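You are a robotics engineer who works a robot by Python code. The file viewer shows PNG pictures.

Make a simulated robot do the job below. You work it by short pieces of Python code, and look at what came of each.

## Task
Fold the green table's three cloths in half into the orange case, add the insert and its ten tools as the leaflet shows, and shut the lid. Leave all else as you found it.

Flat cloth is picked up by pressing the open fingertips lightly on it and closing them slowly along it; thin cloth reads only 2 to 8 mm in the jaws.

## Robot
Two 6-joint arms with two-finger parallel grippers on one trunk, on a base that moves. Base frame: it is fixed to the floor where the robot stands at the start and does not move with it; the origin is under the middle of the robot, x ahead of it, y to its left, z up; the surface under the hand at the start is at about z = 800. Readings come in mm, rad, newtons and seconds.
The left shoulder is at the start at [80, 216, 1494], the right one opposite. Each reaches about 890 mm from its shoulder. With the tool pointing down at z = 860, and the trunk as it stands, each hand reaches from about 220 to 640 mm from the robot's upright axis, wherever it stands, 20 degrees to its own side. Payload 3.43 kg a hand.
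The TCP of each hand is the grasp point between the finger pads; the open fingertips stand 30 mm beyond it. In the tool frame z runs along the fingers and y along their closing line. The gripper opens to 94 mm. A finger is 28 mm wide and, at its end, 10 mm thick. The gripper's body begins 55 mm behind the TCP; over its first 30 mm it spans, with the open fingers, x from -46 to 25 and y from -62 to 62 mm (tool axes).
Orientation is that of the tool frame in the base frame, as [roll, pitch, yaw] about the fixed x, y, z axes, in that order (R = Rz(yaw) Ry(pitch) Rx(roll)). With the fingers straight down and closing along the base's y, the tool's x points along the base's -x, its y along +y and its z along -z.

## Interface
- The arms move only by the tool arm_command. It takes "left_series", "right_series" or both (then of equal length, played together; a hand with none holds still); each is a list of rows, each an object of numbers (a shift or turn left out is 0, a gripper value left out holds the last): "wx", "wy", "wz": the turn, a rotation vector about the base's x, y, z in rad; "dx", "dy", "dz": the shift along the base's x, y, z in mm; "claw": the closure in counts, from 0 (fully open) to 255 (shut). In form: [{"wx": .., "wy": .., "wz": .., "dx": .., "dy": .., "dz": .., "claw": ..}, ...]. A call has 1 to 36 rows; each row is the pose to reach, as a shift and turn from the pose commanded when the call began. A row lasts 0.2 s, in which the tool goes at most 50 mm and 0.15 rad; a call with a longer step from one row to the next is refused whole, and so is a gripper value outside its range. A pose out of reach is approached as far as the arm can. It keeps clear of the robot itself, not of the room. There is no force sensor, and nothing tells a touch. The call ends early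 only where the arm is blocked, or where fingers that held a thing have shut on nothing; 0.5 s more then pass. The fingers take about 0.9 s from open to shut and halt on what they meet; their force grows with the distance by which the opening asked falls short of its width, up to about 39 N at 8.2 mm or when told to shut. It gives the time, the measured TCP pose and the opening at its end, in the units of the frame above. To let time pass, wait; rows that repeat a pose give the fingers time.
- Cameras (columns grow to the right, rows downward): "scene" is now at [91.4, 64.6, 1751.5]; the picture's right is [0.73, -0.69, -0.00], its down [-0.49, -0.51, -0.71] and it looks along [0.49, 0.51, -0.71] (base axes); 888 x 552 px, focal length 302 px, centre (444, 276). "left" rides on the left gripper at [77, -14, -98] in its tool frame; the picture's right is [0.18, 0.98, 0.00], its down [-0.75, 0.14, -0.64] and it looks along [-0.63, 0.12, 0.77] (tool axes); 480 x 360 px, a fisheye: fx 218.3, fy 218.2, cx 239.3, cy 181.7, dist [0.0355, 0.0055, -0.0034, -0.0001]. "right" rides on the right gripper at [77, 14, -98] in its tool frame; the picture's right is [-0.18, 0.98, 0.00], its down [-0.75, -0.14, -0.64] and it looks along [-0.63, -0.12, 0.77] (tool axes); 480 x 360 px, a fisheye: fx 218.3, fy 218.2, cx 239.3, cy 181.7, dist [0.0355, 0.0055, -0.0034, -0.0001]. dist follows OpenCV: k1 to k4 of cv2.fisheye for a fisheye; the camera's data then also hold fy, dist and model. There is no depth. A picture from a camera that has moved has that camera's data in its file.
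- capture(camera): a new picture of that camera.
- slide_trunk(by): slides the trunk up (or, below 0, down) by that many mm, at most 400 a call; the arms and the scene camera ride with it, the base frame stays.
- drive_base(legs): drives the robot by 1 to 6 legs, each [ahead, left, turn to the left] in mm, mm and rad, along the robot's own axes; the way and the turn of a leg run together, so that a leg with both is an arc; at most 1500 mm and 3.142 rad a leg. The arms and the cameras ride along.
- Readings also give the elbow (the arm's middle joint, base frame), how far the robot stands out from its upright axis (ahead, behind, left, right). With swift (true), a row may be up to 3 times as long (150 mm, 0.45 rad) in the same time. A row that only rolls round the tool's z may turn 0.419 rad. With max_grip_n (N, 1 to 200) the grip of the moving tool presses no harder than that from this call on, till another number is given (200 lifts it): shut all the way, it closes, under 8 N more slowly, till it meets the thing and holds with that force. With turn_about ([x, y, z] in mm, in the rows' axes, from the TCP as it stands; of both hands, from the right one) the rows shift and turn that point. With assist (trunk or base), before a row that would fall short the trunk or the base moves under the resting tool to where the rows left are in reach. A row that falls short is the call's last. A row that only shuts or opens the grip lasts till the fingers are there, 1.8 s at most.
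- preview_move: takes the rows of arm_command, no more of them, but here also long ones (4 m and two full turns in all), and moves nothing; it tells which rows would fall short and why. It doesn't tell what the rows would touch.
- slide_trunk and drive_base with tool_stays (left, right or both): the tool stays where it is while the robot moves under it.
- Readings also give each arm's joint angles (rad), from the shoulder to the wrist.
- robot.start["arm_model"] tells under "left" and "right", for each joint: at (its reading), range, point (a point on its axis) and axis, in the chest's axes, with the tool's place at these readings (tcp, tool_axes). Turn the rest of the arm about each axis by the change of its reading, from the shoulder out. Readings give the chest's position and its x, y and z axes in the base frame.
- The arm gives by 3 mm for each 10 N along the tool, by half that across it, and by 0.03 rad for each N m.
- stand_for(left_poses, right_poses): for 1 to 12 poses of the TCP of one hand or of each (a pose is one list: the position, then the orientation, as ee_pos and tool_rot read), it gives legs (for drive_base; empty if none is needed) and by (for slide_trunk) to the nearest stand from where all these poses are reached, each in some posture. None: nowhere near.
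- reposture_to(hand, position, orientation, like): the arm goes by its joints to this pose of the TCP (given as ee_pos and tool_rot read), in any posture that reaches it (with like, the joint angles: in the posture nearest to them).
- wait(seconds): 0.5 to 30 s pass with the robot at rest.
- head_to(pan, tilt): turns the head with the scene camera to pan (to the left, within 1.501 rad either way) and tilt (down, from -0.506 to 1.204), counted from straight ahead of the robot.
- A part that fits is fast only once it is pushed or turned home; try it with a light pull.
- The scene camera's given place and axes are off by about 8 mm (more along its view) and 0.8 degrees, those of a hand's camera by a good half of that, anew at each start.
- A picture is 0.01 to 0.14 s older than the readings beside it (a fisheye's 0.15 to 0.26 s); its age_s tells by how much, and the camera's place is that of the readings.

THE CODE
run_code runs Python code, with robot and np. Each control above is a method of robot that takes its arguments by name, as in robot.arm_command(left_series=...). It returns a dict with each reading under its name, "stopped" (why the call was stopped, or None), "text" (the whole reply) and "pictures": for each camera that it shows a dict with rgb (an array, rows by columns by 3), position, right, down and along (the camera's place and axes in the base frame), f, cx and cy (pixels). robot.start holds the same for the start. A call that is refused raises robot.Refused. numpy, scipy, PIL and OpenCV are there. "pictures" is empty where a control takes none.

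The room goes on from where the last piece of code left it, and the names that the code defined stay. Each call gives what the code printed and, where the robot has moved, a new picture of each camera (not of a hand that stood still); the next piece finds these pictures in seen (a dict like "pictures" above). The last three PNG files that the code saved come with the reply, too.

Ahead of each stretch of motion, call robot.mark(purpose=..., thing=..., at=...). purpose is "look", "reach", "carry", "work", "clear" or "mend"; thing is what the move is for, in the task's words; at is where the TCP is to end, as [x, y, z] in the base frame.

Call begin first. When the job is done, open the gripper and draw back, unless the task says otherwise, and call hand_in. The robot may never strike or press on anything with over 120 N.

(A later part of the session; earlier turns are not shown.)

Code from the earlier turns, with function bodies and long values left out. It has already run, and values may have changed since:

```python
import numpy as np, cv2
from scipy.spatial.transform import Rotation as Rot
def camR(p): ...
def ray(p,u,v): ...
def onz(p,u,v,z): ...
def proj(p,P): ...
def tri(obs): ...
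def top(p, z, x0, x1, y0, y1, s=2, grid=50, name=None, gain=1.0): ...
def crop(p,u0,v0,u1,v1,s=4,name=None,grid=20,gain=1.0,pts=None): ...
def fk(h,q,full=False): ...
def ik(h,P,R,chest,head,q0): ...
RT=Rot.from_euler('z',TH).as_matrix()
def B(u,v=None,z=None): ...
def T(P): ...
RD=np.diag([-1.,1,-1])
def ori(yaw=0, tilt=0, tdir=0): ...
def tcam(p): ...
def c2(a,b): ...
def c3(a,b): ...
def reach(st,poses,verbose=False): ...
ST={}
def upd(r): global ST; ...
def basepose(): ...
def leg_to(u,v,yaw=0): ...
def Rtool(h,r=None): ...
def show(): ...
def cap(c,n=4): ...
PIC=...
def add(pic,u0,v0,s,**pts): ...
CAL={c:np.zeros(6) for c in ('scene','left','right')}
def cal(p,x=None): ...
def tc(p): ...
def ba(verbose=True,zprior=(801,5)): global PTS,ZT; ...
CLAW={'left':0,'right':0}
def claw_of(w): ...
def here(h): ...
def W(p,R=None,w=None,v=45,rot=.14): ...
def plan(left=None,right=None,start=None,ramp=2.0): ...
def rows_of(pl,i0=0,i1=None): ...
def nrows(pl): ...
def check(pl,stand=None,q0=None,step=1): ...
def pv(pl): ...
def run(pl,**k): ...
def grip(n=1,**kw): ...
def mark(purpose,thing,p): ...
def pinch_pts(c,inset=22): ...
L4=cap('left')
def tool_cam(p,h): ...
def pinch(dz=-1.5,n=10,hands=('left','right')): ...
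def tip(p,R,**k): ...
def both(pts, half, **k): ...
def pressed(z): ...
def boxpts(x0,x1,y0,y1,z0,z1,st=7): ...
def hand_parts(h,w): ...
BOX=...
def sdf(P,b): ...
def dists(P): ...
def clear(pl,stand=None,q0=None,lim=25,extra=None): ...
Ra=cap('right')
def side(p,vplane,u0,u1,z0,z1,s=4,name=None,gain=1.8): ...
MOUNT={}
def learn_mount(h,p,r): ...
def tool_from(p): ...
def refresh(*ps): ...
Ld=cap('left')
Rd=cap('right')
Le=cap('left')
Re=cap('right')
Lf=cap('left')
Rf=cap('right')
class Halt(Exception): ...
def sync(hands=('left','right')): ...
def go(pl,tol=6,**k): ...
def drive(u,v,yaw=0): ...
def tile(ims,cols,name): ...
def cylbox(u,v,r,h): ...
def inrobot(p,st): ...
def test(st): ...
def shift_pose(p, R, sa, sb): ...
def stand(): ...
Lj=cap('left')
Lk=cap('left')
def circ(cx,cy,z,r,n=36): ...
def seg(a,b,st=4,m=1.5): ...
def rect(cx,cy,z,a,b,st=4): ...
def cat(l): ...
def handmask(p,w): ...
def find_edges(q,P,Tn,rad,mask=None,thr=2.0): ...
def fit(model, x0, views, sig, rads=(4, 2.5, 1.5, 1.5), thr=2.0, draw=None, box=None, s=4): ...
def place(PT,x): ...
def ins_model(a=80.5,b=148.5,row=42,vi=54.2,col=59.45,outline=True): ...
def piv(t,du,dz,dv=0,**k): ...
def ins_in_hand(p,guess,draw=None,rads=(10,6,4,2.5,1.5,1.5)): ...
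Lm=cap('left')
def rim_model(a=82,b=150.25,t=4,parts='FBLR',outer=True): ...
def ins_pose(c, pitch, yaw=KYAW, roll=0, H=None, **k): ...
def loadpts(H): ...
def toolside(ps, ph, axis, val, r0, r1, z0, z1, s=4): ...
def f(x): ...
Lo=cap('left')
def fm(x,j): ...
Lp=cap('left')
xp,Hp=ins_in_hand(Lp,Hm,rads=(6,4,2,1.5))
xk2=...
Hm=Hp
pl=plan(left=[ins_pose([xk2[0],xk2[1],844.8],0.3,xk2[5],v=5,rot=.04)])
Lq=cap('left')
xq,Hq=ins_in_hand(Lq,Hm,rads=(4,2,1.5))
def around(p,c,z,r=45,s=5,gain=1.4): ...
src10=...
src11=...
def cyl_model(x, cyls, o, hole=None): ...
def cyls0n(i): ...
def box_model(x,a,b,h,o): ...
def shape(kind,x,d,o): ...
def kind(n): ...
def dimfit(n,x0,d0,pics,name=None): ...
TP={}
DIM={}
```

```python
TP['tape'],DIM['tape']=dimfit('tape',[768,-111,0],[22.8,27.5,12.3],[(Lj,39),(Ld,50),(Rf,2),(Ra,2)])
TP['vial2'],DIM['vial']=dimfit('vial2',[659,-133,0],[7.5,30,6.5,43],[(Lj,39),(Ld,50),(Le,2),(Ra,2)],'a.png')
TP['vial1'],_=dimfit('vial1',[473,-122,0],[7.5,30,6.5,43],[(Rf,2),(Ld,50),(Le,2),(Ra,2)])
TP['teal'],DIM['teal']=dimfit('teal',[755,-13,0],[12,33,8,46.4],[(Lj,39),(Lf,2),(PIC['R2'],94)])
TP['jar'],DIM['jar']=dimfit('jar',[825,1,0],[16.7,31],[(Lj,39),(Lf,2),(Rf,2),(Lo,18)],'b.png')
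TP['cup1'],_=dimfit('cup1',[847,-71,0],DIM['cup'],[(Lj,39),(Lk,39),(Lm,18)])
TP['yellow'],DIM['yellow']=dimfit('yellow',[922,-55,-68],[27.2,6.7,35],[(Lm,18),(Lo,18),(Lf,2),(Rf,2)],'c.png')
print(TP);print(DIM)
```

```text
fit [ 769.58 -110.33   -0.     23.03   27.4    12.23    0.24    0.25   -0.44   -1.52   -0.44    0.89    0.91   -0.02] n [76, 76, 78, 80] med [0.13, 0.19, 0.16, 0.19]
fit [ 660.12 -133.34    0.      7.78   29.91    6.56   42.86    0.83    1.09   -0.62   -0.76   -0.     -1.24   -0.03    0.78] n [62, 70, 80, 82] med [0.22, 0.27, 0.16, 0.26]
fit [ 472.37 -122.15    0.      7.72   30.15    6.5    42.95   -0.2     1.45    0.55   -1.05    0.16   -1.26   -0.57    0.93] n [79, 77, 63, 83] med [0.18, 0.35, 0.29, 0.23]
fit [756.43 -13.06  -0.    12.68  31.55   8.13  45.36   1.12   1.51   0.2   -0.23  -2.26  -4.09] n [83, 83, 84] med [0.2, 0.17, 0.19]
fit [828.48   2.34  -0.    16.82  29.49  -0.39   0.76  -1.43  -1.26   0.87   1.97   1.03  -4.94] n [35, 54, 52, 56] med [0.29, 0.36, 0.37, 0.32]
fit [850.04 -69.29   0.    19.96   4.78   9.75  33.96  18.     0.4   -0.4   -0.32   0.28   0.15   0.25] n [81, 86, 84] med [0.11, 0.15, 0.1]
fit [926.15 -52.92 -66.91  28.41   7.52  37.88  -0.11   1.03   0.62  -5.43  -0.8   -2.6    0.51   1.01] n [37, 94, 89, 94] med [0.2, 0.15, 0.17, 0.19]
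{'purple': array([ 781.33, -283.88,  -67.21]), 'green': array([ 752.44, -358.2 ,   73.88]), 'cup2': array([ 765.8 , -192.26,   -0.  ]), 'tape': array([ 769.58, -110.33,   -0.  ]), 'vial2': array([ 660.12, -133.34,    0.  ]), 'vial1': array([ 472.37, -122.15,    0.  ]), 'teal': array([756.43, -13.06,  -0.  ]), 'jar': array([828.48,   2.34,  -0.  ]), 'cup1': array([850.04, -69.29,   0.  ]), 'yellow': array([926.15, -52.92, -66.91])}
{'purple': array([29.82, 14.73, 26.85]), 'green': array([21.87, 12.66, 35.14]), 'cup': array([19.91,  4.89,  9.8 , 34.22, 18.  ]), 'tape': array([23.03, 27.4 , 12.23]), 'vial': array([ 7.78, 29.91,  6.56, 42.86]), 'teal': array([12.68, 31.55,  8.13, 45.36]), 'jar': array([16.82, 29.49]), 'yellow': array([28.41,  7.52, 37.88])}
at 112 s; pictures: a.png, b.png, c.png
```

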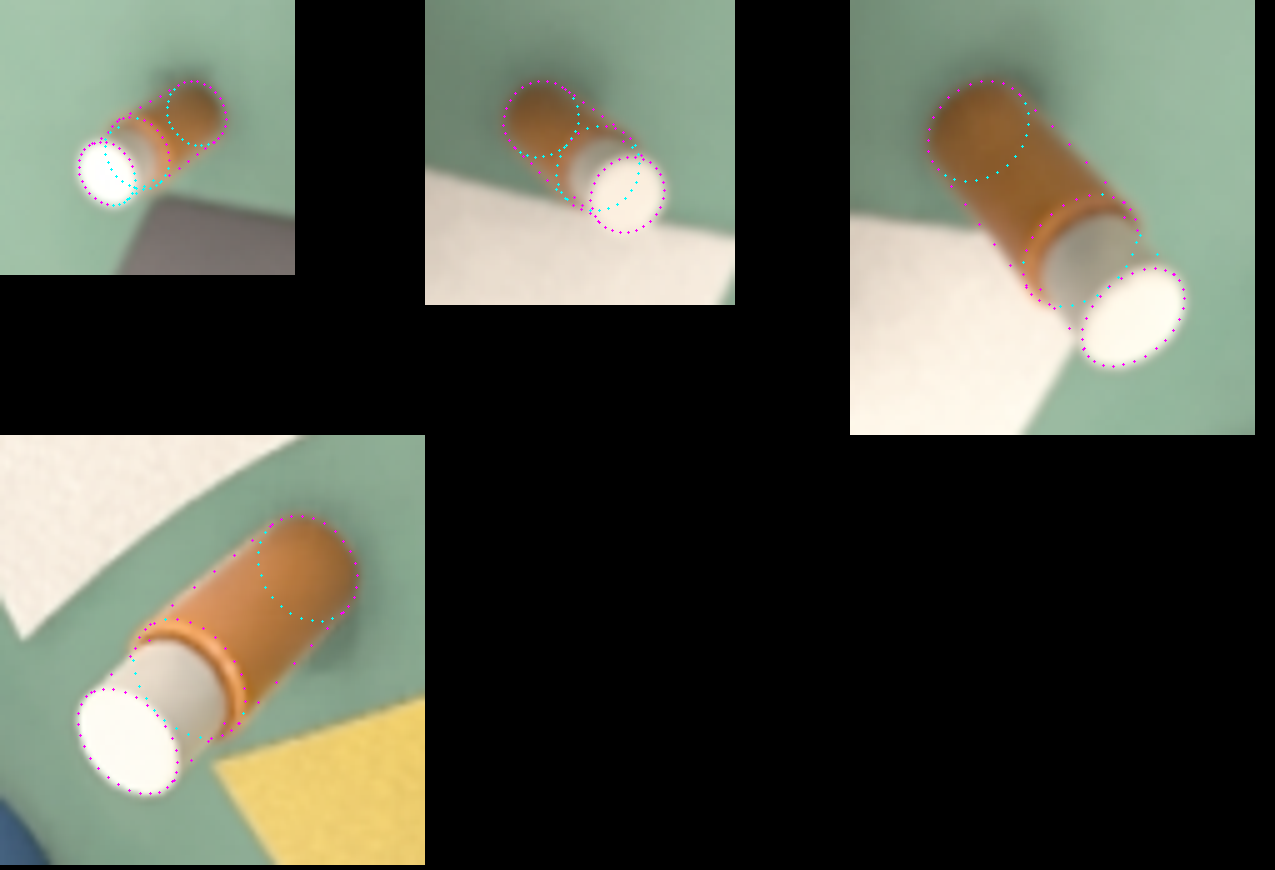

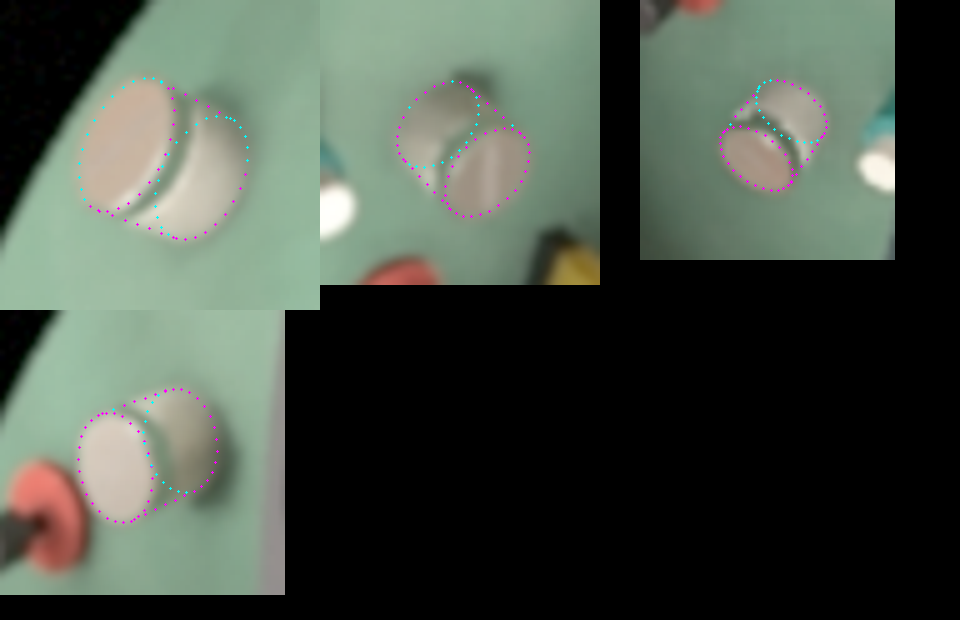

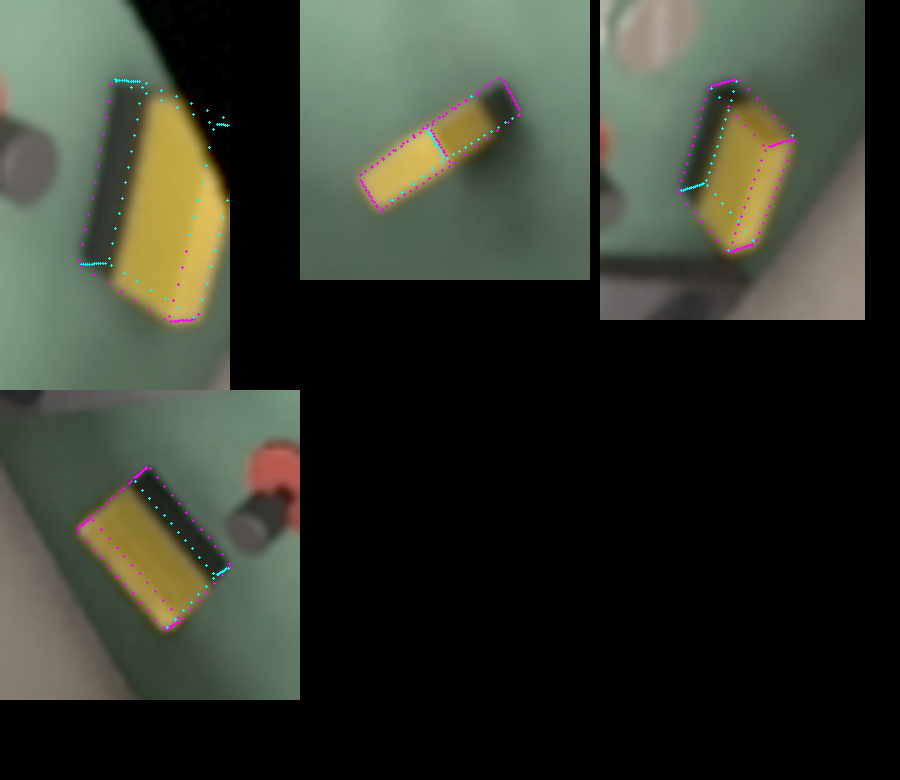

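```python
CAL['left']=CAL['left']+np.r_[1.45*MOUNT['left'][1][1,:],0,0,0]
xi=fit(lambda x,j:place(ins_model(),x),[925.7,-269.7,817.5,0,0,180.3],[(tc(Lk),handmask(Lk,39))],[3,3,3,2,2,2])
def floor_model(x,j):
    P,Tn=place(cat([circ(42,118.9,-x[0],21.2),circ(42,-118.9,-x[0],21.2),circ(-42,118.9,-x[0],18.2),circ(-42,-118.9,-x[0],24.2)]),xi)
    C=np.repeat(P.reshape(4,36,3).mean(1),36,0); o=tc(Lk)['position']; d=(C-o)[:,:2]; d/=np.linalg.norm(d,axis=1)[:,None]
    return P,Tn,((P-C)[:,:2]*d).sum(1)>10
dep=fit(floor_model,[15],[(tc(Lk),handmask(Lk,39))],[3],rads=(3,2,1.5),thr=1.5)
src12='''
def ori2(psi,g,extra=0):
    return RT@Rot.from_rotvec([0,-np.radians(extra),0]).as_matrix()@RT.T@ori(psi,g,psi)
def sync_left():
    p=cap('left',3); refresh(p); return p
def tool_pose(p,n,x0,w,sig=(4,4,.01,.01,.01,4),draw='a.png',rads=(5,3,2,1.5,1.2)):
    q=tc(p); k=kind(n); sig=list(sig)
    if k not in('purple','green','yellow'): sig[5]=.01
    return fit(lambda x,j:shape(k,x,DIM[k],q['position']),x0,[(q,handmask(p,w))],sig,rads=rads,thr=3,draw=draw,s=6)
def rel(p,x):
    P,R=tool_from(p); P=T(P); R=RT.T@R
    return (R.T@(x[:3]-P),R.T@Rot.from_euler('xyz',x[3:6],degrees=True).as_matrix())
def absx(p,H):
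    P,R=tool_from(p); P=T(P); R=RT.T@R
    return np.r_[P+R@H[0],Rot.from_matrix(R@H[1]).as_euler('xyz',degrees=True)]
def held(H,base,yaw,extra=0,**k):
    Ri=Rot.from_rotvec([0,-np.radians(extra),0]).as_matrix()@Rot.from_euler('z',yaw,degrees=True).as_matrix(); R=Ri@H[1].T
    return W(np.array(base,float)-R@H[0],RT@R,**k)
def tool_pts(n,H):
    k=kind(n); d=DIM[k]
    if k in('purple','green','yellow'): P=boxpts(-d[0],d[0],-d[1],d[1],0,d[2],4)
    else: P=np.vstack([circ(0,0,z,d[0],24)[0] for z in np.linspace(0,d[1],5)])
    return P@H[1].T+H[0]
def go_open(pl,w,tol=6):
    # one call: open the fingers, then leave
    rows=rows_of(pl)['left_series']; assert len(rows)<=35
    t=robot.preview_move(left_series=rows)['text']
    if not t.startswith('every row is in reach'): print(t[:900]); raise Halt('preview')
    r=upd(robot.arm_command(left_series=[dict(claw=int(round(claw_of(w))))]+rows)); d=pl['left']
    CLAW['left']=int(round(d['c'][-1])); show()
    if r['stopped'] or np.linalg.norm(here('left')-d['p'][-1])>tol: print(r['text'][:900]); raise Halt('off')
'''
open('h12.py','w').write(src12); exec(src12)
XI=fit(lambda x,j:place(ins_model(),x),xq+[0,1.4,0,0,0,0],[(tc(Lq),handmask(Lq,18))],[3,3,3,2,2,2])
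BOX['insert']=((769,931),(156,454),(838,855.4)); BOX['handle']=((829,871),(295.5,314.5),(855,890))
for k_ in('front','back','caseL','caseR'):
    b=BOX[k_]; BOX[k_]=((b[0][0]+1.5,b[0][1]+1.5),b[1],b[2])
refresh(Lq); t0=here('left')+30*T(Rtool('left')[:,2]); print(t0)
pu=TP['purple']+[1,0,0]; ps=pu[2]
CLAW['left']=claw_of(34)
pl=plan(left=[tip(t0+[-3,0,22],ori(0,-14),w=34,v=18),tip(t0+[-18,-3,52],ori(0,0),w=34,v=30),tip([745,170,925],ori2(-15,0,12),w=40),tip([725,-90,905],ori2(-45,3,14),w=48),tip([774,-276,862],ori2(ps,5,8),w=48,v=40),tip([pu[0],pu[1],838],ori2(ps,5,2),w=48,v=20),tip([pu[0],pu[1],818.5],ori2(ps,5),w=48,v=12)])
q=clear(pl,lim=20); print(robot.preview_move(**rows_of(pl))['text'])
CLAW['left']=255
```

```text
fit [ 925.74 -269.77  817.57    0.01    0.15  180.29] n [387] med [0.16]
fit [13.97] n [45] med [0.18]
fit [849.78 305.15 855.36   0.07   0.17   0.51] n [369] med [0.19]
[846.32 305.02 865.11]
left rows 23 ik err 0.0 at 19 qmin [-0.3  -0.24  0.77 -0.13 -1.82 -0.58] qmax [ 0.99  0.65  2.13  0.06 -1.34 -0.21]
   near: {('finger', 'purple'): (-9.6, 22), ('finger', 'green'): (18.9, 22), ('finger', 'table'): (18.3, 22), ('finger', 'insert'): (9.3, 0), ('finger', 'handle'): (7.4, 0), ('body', 'lid'): (10.9, 0), ('wrist', 'lid'): (13.4, 0), ('forearm', 'lid'): (14.4, 0)}
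every row is in reach
at 112 s; pictures: scene
```

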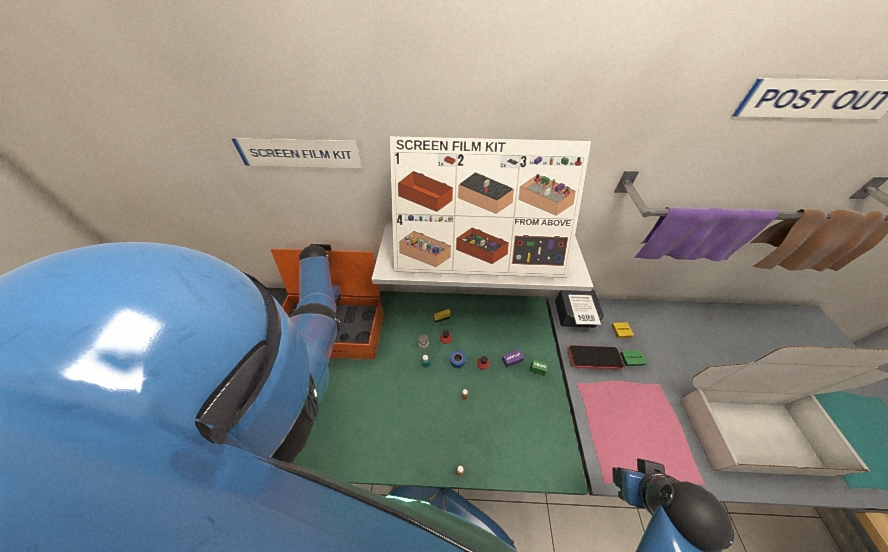

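```python
CLAW['left']=claw_of(34)
pl=plan(left=[tip(t0+[-3,0,22],ori(0,-14),w=34,v=18),tip(t0+[-18,-3,52],ori(0,0),w=34,v=30),tip([745,170,925],ori2(-15,0,12),w=40),tip([725,-90,905],ori2(-45,3,14),w=48),tip([774,-276,862],ori2(ps,5,8),w=48,v=40),tip([pu[0],pu[1],838],ori2(ps,5,2),w=48,v=20),tip([pu[0],pu[1],818],ori2(ps,5),w=48,v=12)],start={'left':(here('left')-[0,0,1.3],Rtool('left'))})
mark('clear','insert',t0+[-18,-3,82])
grip(1,left=34)
mark('reach','UV lamp',[pu[0],pu[1],848])
go(pl)
p=sync_left(); x=tool_pose(p,'purple',[pu[0],pu[1],800,0,0,ps],48); H=rel(p,x); print(H[0],np.degrees(Rot.from_matrix(H[1]).as_euler('xyz')))
```

```text
t 117.5 stopped None stand [ 238.98  -67.62 1445.  ] yaw -29.05 head [0.548, 0.852]
left [ 780.71 -281.27  847.  ] x [-0.38  0.92 -0.08] z [ 0.03 -0.08 -1.  ] w 46.9 q [-0.262, 0.454, 0.0, 0.967, 0.031, -1.342, -0.415]
right [ 447.11 -455.88  988.5 ] x [-0.94  0.13 -0.32] z [ 0.3  -0.17 -0.94] w 40.1 q [0.103, -0.337, 0.0, 2.311, 0.035, -1.627, -0.447]
fit [ 781.88 -285.23  800.      0.      0.    -67.29] n [88] med [0.27]
[ 0.73 -0.95 47.17] [179.81  -4.74 179.8 ]
at 117 s; pictures: scene, left, a.png
```

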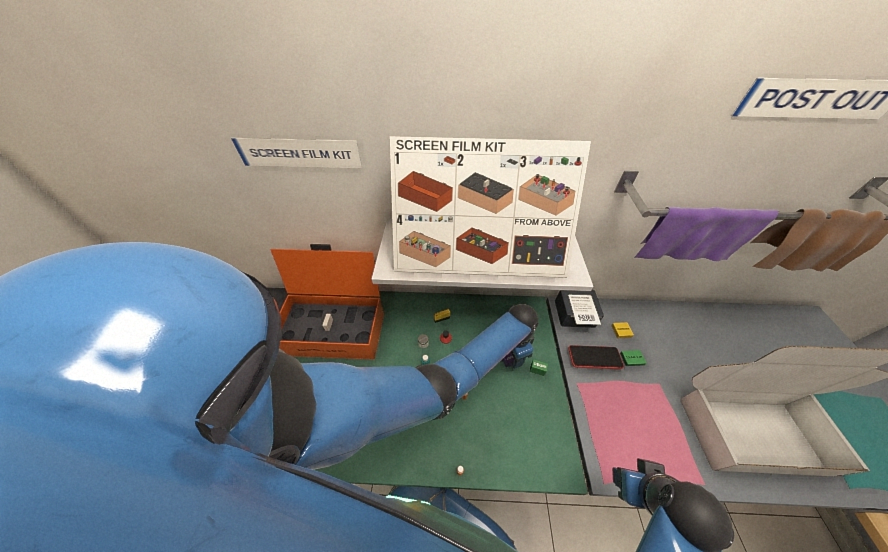

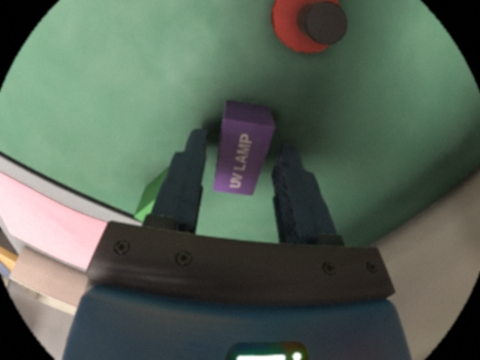

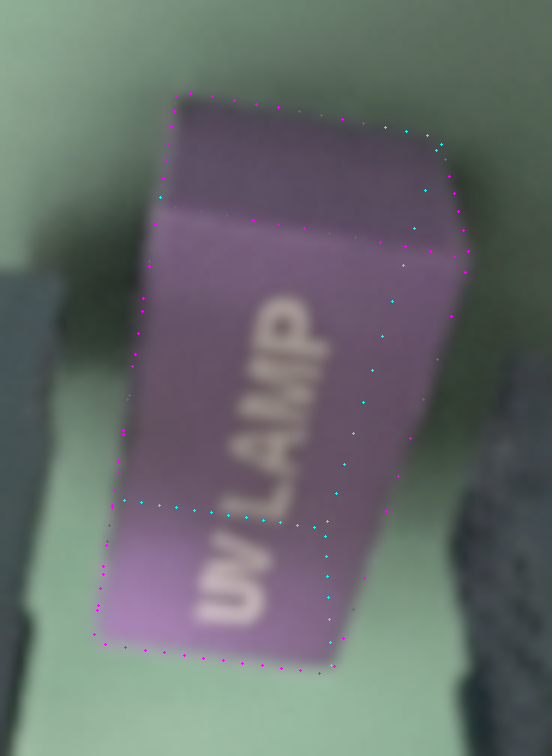

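```python
src13='''
PK=dict(cupR=(42.05,-118.95),purple=(42.05,-59.5),vialB=(54.2,0),green=(42.05,59.5),cupL=(42.05,118.95),tape=(-42.05,-118.95),teal=(-42.05,-59.5),vialF=(-54.2,0),yellow=(-42.05,59.5),jar=(-42.05,118.95))
FILLED={}
def pocket(n,xi=None):
    xi=XI if xi is None else xi
    return xi[:3]+Rot.from_euler('xyz',xi[3:6],degrees=True).as_matrix()@[*PK[n],0]
def solid(n):
    k=kind(n); d=DIM[k]
    if k in('purple','green','yellow'): return [boxpts(-d[0],d[0],-d[1],d[1],0,d[2],30)]
    c=lambda r,z0,z1: np.vstack([circ(0,0,z,r,20)[0] for z in (z0,z1)])
    if k in('vial','teal'): return [c(d[0],0,d[1]),c(d[2],d[1],d[3])]
    if k=='cup': return [c(d[0],0,d[1]),c(d[2],d[1],d[3])]
    return [c(d[0],0,d[1])]
def paint(m,q,parts,x,grow=5):
    R=Rot.from_euler('xyz',x[3:6],degrees=True).as_matrix(); t=np.zeros_like(m)
    for P in parts: cv2.fillConvexPoly(t,cv2.convexHull(proj(q,P@R.T+x[:3]).round().astype(np.int32)),1)
    m|=cv2.dilate(t,np.ones((grow,grow),np.uint8))
def hidden_by_walls(P,o):
    # does the ray to the camera leave through a wall of the case?
    t=(896.5-P[:,2])/(o[2]-P[:,2]); Q=P+t[:,None]*(o-P)
    return (Q[:,0]<XI[0]-80)|(Q[:,0]>XI[0]+80)|(np.abs(Q[:,1]-XI[1])>148)
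def insert_pose(p,w,load=None,draw=None,rads=(4,2.5,1.5,1.2)):
    q=tc(p); m=handmask(p,w)
    for pk,(n,x) in FILLED.items(): paint(m,q,solid(n),x,7)
    paint(m,q,[boxpts(-21,21,-10,10,0,35,50)],XI)
    if load: paint(m,q,solid(load[0]),load[1],7)
    def md(x,j):
        P,Tn=place(ins_model(80.6,148.45,42.05,54.2,59.48),x)
        return P,Tn,~hidden_by_walls(P,q['position'])
    return fit(md,XI,[(q,m)],[3,3,1.5,.5,.5,1],rads=rads,thr=1.6,draw=draw,box=[0,0,480,260],s=3)
def close_on(n,x,w_open,shift=None):
    k=kind(n); rows=[dict(claw=255)]
    if shift is not None:
        d=RT@shift; sh=dict(dx=float(d[0]),dy=float(d[1]),dz=float(d[2])); rows=[dict(claw=CLAW['left'],**sh),dict(claw=255,**sh)]
    upd(robot.arm_command(left_series=rows,max_grip_n=8)); CLAW['left']=255; print('width',ST['left_width'],ST['stopped'])
    p=sync_left(); x=tool_pose(p,n,x,ST['left_width'],sig=(3,3,.01,.01,.01,3),draw='b.png',rads=(3,2,1.5,1.2)); H=rel(p,x); print('in hand',H[0],np.degrees(Rot.from_matrix(H[1]).as_euler('xyz')))
    return x,H
def hover_fit(n,H,pk):
    global HOV
    p=sync_left(); w=ST['left_width']; x0=absx(p,H)
    x=tool_pose(p,n,x0,w,sig=(2,2,.4,.4,1.,1),draw='b.png',rads=(3,2,1.5,1.2)); H2=rel(p,x)
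    xi=insert_pose(p,w,(n,x),draw='a.png'); c=pocket(pk,xi)
    print('moved in hand',H2[0]-H[0],'tool',x,'pocket',c,'offset',c-x[:3]); HOV=p
    return x,H2,xi,c
'''
open('h13.py','w').write(src13); exec(src13)
n='purple'; BOX.pop(n)
x,H=close_on(n,x,47)
c=pocket('purple'); b=x[:3]
pl=plan(left=[held(H,b+[-1,0,14],x[5],1,v=14),held(H,b+[-14,10,48],x[5]+3,9,v=30),held(H,[722,-70,885],-42,12),held(H,[748,165,912],-14,9),held(H,[835,240,912],-1,3),held(H,c+[-3,0,38],XI[5],0,v=28),held(H,c+[0,0,7],XI[5],0,v=14)])
q=clear(pl,lim=20,extra={'left':tool_pts(n,H)})
mark('carry','UV lamp',c+[0,0,33])
go(pl)
x,H,xi,c=hover_fit(n,H,'purple')
```

```text
width 29.2 None
fit [ 783.05 -284.53  800.     -0.      0.    -67.52] n [53] med [0.18]
in hand [ 0.73  0.3  47.46] [ 179.84   -4.74 -179.97]
left rows 22 ik err 0.0 at 20 qmin [-0.32 -0.27  0.98 -0.11 -1.77 -0.53] qmax [ 0.9   0.45  2.15  0.09 -1.35 -0.18]
   near: {('body', 'lid'): (17.9, 21), ('load', 'front'): (13.7, 14), ('load', 'back'): (9.6, 21), ('load', 'caseR'): (17.9, 13), ('load', 'green'): (17.7, 1), ('load', 'table'): (4.3, 0), ('load', 'insert'): (6.8, 21), ('load', 'lid'): (12.2, 19)}
t 123.9 stopped None stand [ 239.02  -67.21 1445.  ] yaw -29.05 head [0.548, 0.852]
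left [888.63 246.01 909.5 ] x [-1.   -0.01 -0.08] z [ 0.08  0.   -1.  ] w 29.2 q [0.848, 0.374, 0.0, 1.292, 0.024, -1.585, -0.326]
right [ 447.21 -455.6   988.6 ] x [-0.94  0.13 -0.32] z [ 0.3  -0.17 -0.94] w 40.1 q [0.103, -0.337, 0.0, 2.311, 0.035, -1.627, -0.447]
fit [891.67 245.26 863.58   0.13  -0.29   1.18] n [59] med [0.08]
fit [850.78 305.35 853.42   0.03  -0.03   0.44] n [342] med [0.2]
moved in hand [ 0.59 -0.42 -1.35] tool [891.67 245.26 863.58   0.13  -0.29   1.18] pocket [893.29 246.18 853.41] offset [  1.62   0.92 -10.17]
at 124 s; pictures: scene, left, b.png, a.png
```

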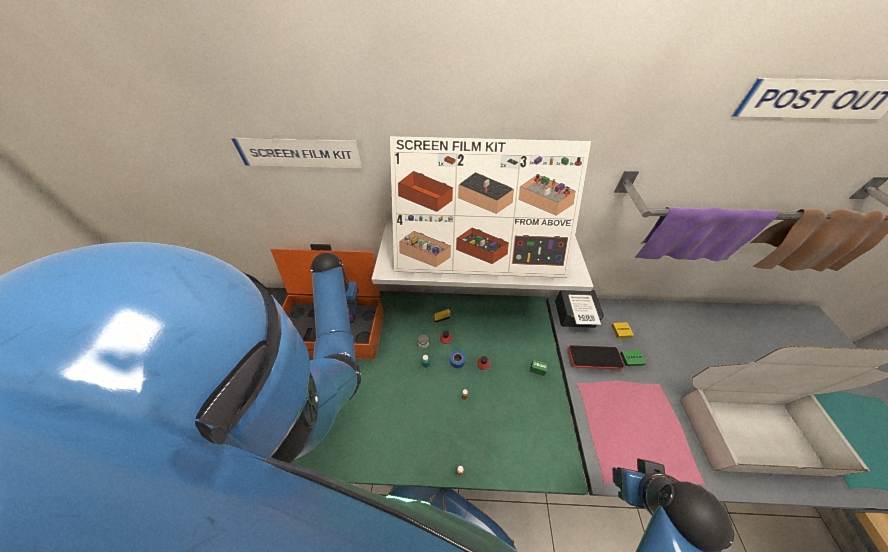

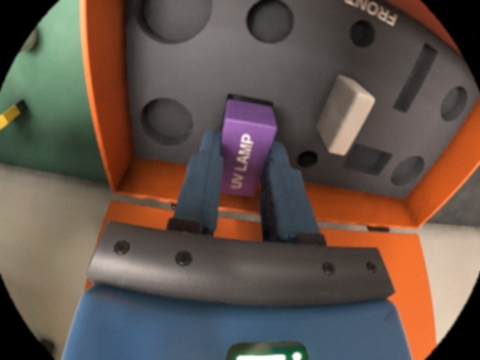

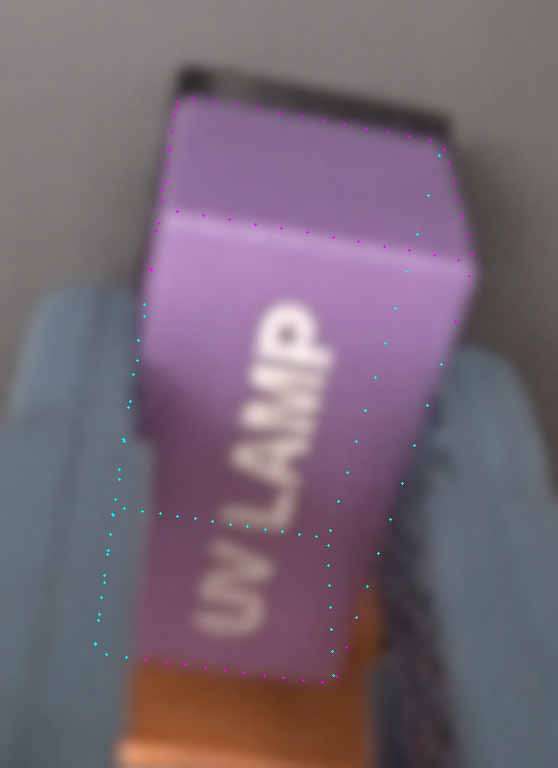

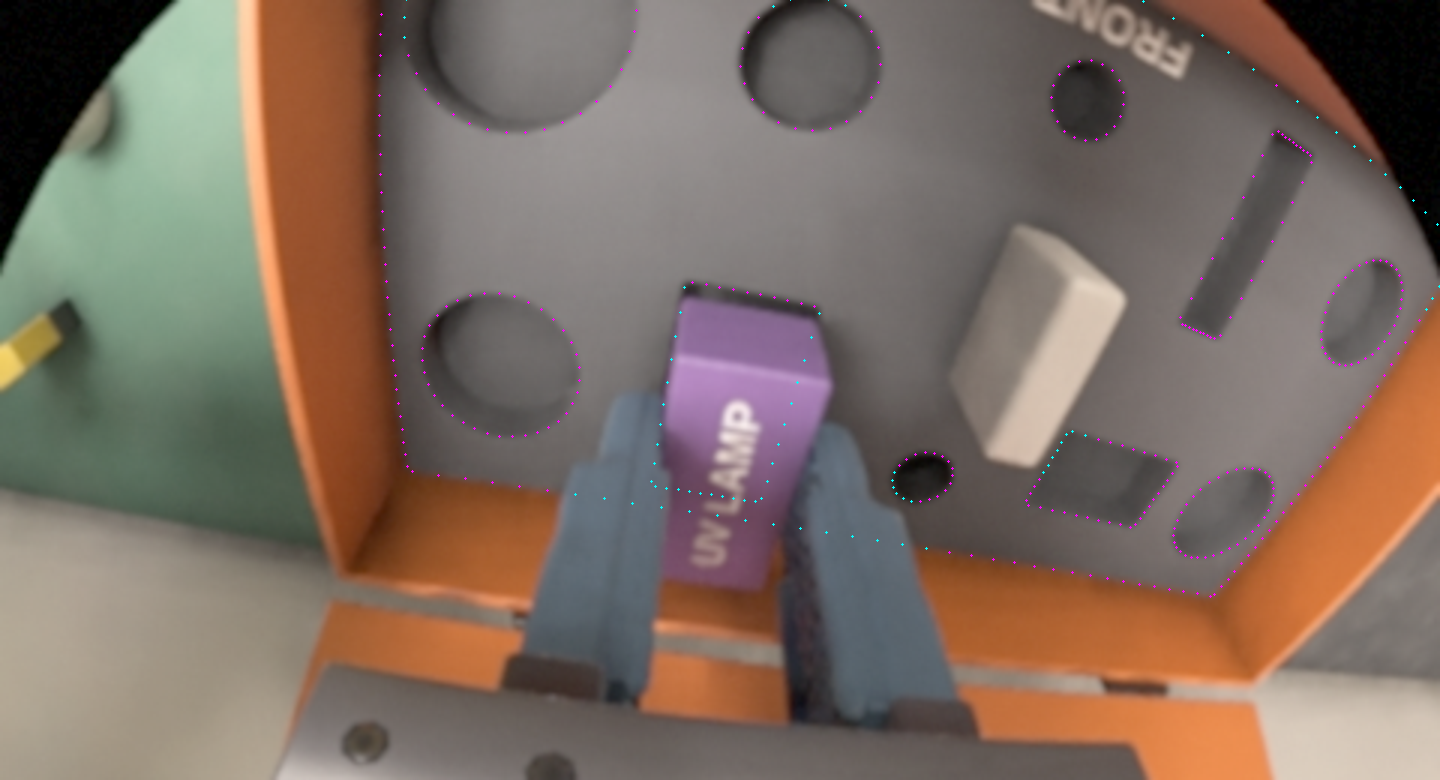

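```python
src13=src13.replace("sig=(2,2,.4,.4,1.,1)","sig=(2,2,.02,.05,.3,1)"); open('h13.py','w').write(src13); exec(src13)
H=(np.array([0.73,0.3,47.46]),Rot.from_euler('xyz',[179.84,-4.74,-179.97],degrees=True).as_matrix())
x,H2,xi,c=hover_fit(n,H,'purple')
xk4=fit(lambda x,j:place(rim_model(82.07,149.83,3.86,'BLR'),x),[850.7,305,896.3,0,0,.3],[(tc(HOV),handmask(HOV,29))],[2,2,2,.5,.5,.5],rads=(2,1.5,1),thr=3)
print(np.degrees(Rot.from_matrix(RT.T@tool_from(HOV)[1]@RD).as_euler('xyz')))
```

```text
fit [892.35 245.45 862.29   0.01  -0.33   1.42] n [59] med [0.22]
fit [850.78 305.35 853.43   0.03  -0.02   0.45] n [344] med [0.21]
moved in hand [ 0.02 -0.23 -0.01] tool [892.35 245.45 862.29   0.01  -0.33   1.42] pocket [893.29 246.18 853.41] offset [ 0.94  0.73 -8.88]
fit [848.29 306.29 896.36  -0.25   0.13  -0.  ] n [129] med [0.13]
[ 0.17 -4.73  0.77]
at 124 s; pictures: b.png, a.png
```

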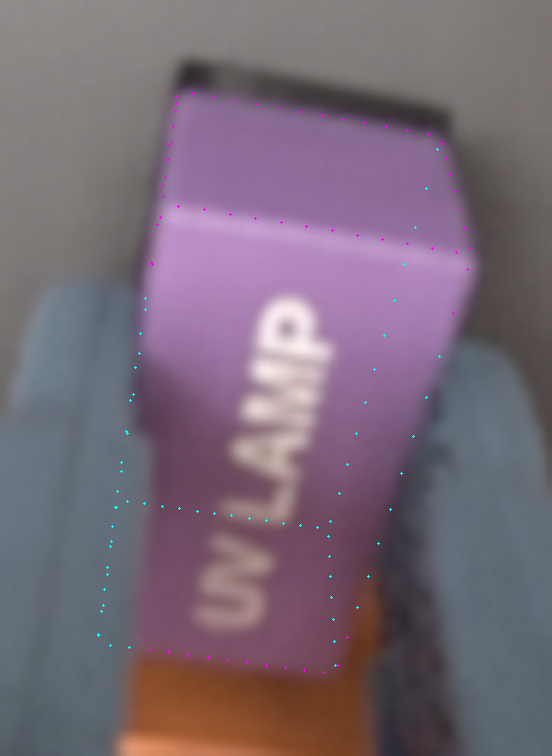

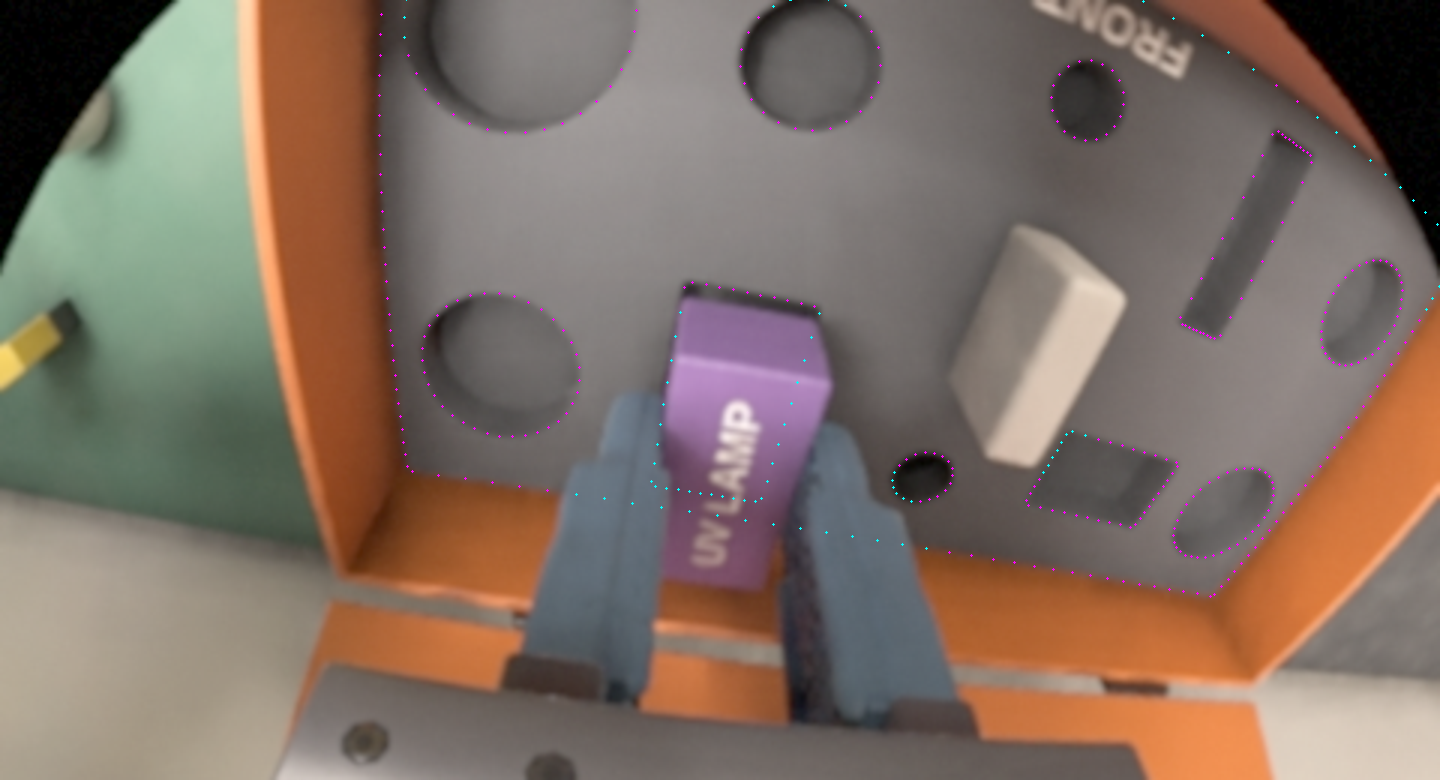

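```python
src14='''
def lower_in(n,pk,x,xi,c,dyaw=0,depth=13.7):
    global XI
    XI=xi.copy(); d=c-x[:3]; P=here('left'); R=Rtool('left')
    Q=Rot.from_euler('z',dyaw,degrees=True).as_matrix(); b=x[:3]
    P1=b+Q@(P-b)+[d[0],d[1],0]; R1=Q@R
    pl=plan(left=[W(P1+[0,0,d[2]+4],R1,v=4),W(P1+[0,0,d[2]-depth],R1,v=6)],ramp=1.5)
    go(pl); p=sync_left(); e=here('left')-pl['left']['p'][-1]
    H=rel(HOV,x); x2=tool_pose(p,n,absx(p,H),ST['left_width'],sig=(1,1,1,.05,1,.5),draw='b.png',rads=(3,2,1.5,1.2))
    xi2=insert_pose(p,ST['left_width'],(n,x2),draw='a.png'); c2=pocket(pk,xi2)
    print('hand off aim',e,'slip',rel(p,x2)[0]-H[0],'tool in pocket at',x2[:3]-c2)
    FILLED[pk]=(n,np.r_[c2[:2],c2[2]-14,0,0,x2[5]]); XI=xi2
    k=kind(n); D=DIM[k]; P=np.vstack(solid(n))@Rot.from_euler('z',x2[5],degrees=True).as_matrix().T+FILLED[pk][1][:3]
    if k=='cup': P=P[P[:,2]>850]
    BOX['in_'+pk]=tuple((P[:,i].min(),P[:,i].max()) for i in range(3))
    return p
'''
open('h14.py','w').write(src14); exec(src14)
BOX['insert']=((769,931),(156,454),(836,853.4)); BOX['handle']=((830,871),(295.5,315),(853,888))
mark('carry','UV lamp',c+[0,0,33])
p=lower_in(n,'purple',x,xi,c,dyaw=-.4)
```

```text
t 125.4 stopped None stand [ 237.94  -67.58 1445.1 ] yaw -29.04 head [0.548, 0.852]
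left [889.47 247.2  889.2 ] x [-1.   -0.01 -0.08] z [ 0.08  0.   -1.  ] w 29.2 q [0.85, 0.384, 0.0, 1.21, 0.026, -1.515, -0.339]
right [ 446.57 -455.91  988.7 ] x [-0.94  0.13 -0.32] z [ 0.3  -0.17 -0.94] w 40.1 q [0.103, -0.337, 0.0, 2.311, 0.035, -1.625, -0.447]
fit [893.29 246.31 842.7    0.04  -0.8    0.94] n [41] med [0.09]
fit [850.34 305.33 855.56   0.02   0.1    0.46] n [292] med [0.18]
hand off aim [-0.08  0.33  2.29] slip [-0.13 -0.21 -0.69] tool in pocket at [  0.43   0.15 -12.77]
at 125 s; pictures: scene, left, b.png, a.png
```

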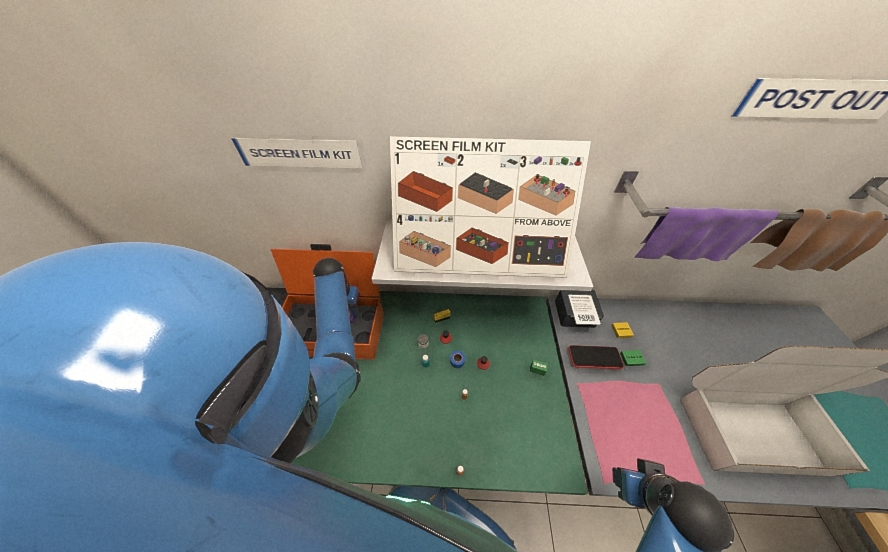

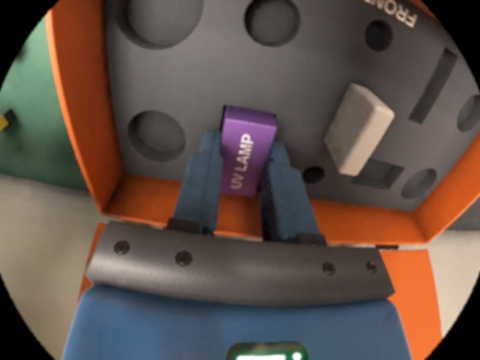

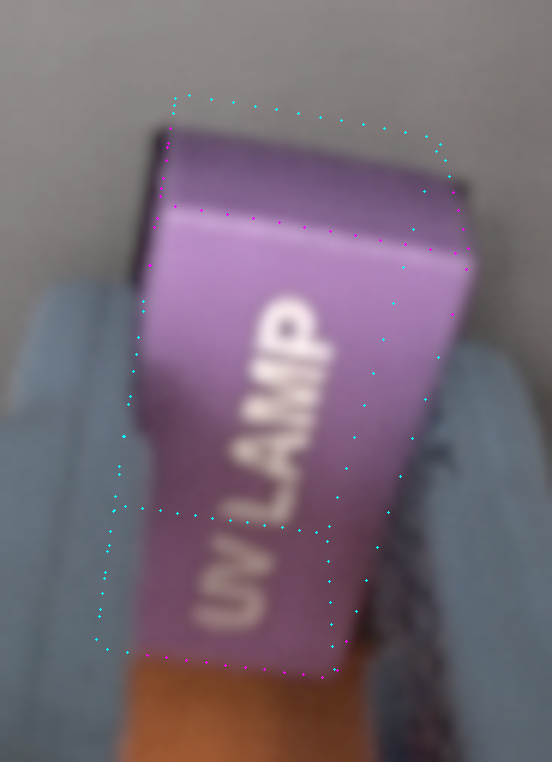

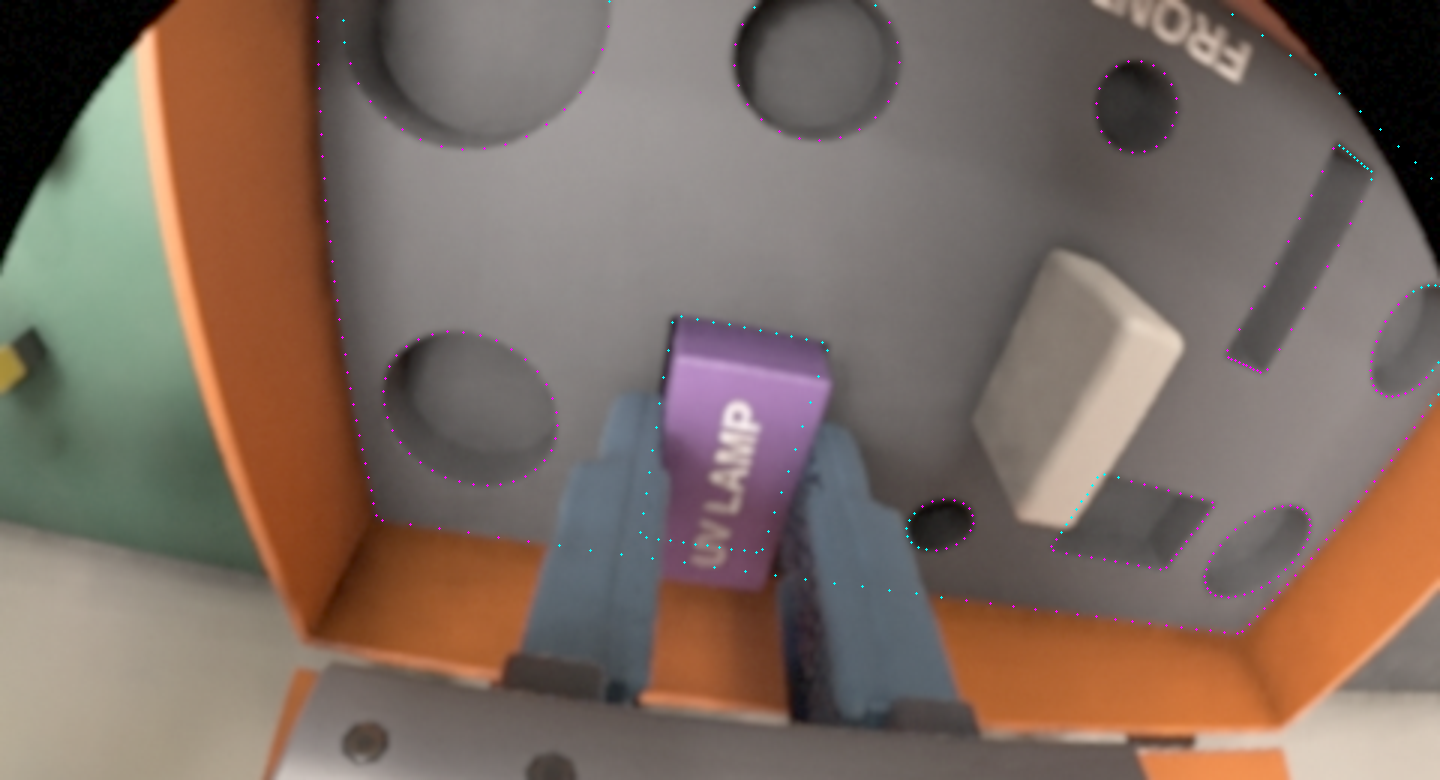

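```python
for nm,pp in (('hover',HOV),('in',p)):
    print(nm,pp['age_s'],T(tool_from(pp)[0]))
    for z0 in (894.3,896.3):
        fit(lambda x,j:place(rim_model(82.07,149.83,3.86,'BLR'),x),[850.4,304.6,z0,0,0,.3],[(tc(pp),handmask(pp,29))],[1,1,2,.2,.2,.2],rads=(1.5,1),thr=3,draw='a.png' if nm=='hover' else 'b.png',s=3,box=[0,0,480,260])
```

```text
hover 0.208 [889.19 245.2  909.65]
fit [850.86 304.25 893.99  -0.09  -0.14   0.18] n [138] med [0.22]
fit [848.39 305.82 896.11  -0.11  -0.04   0.15] n [125] med [0.12]
in 0.212 [890.05 246.28 889.35]
fit [851.31 305.22 893.89   0.31  -0.02   0.02] n [67] med [0.21]
fit [849.69 304.23 896.    -0.06  -0.11   0.27] n [89] med [0.2]
at 125 s; pictures: a.png, b.png
```

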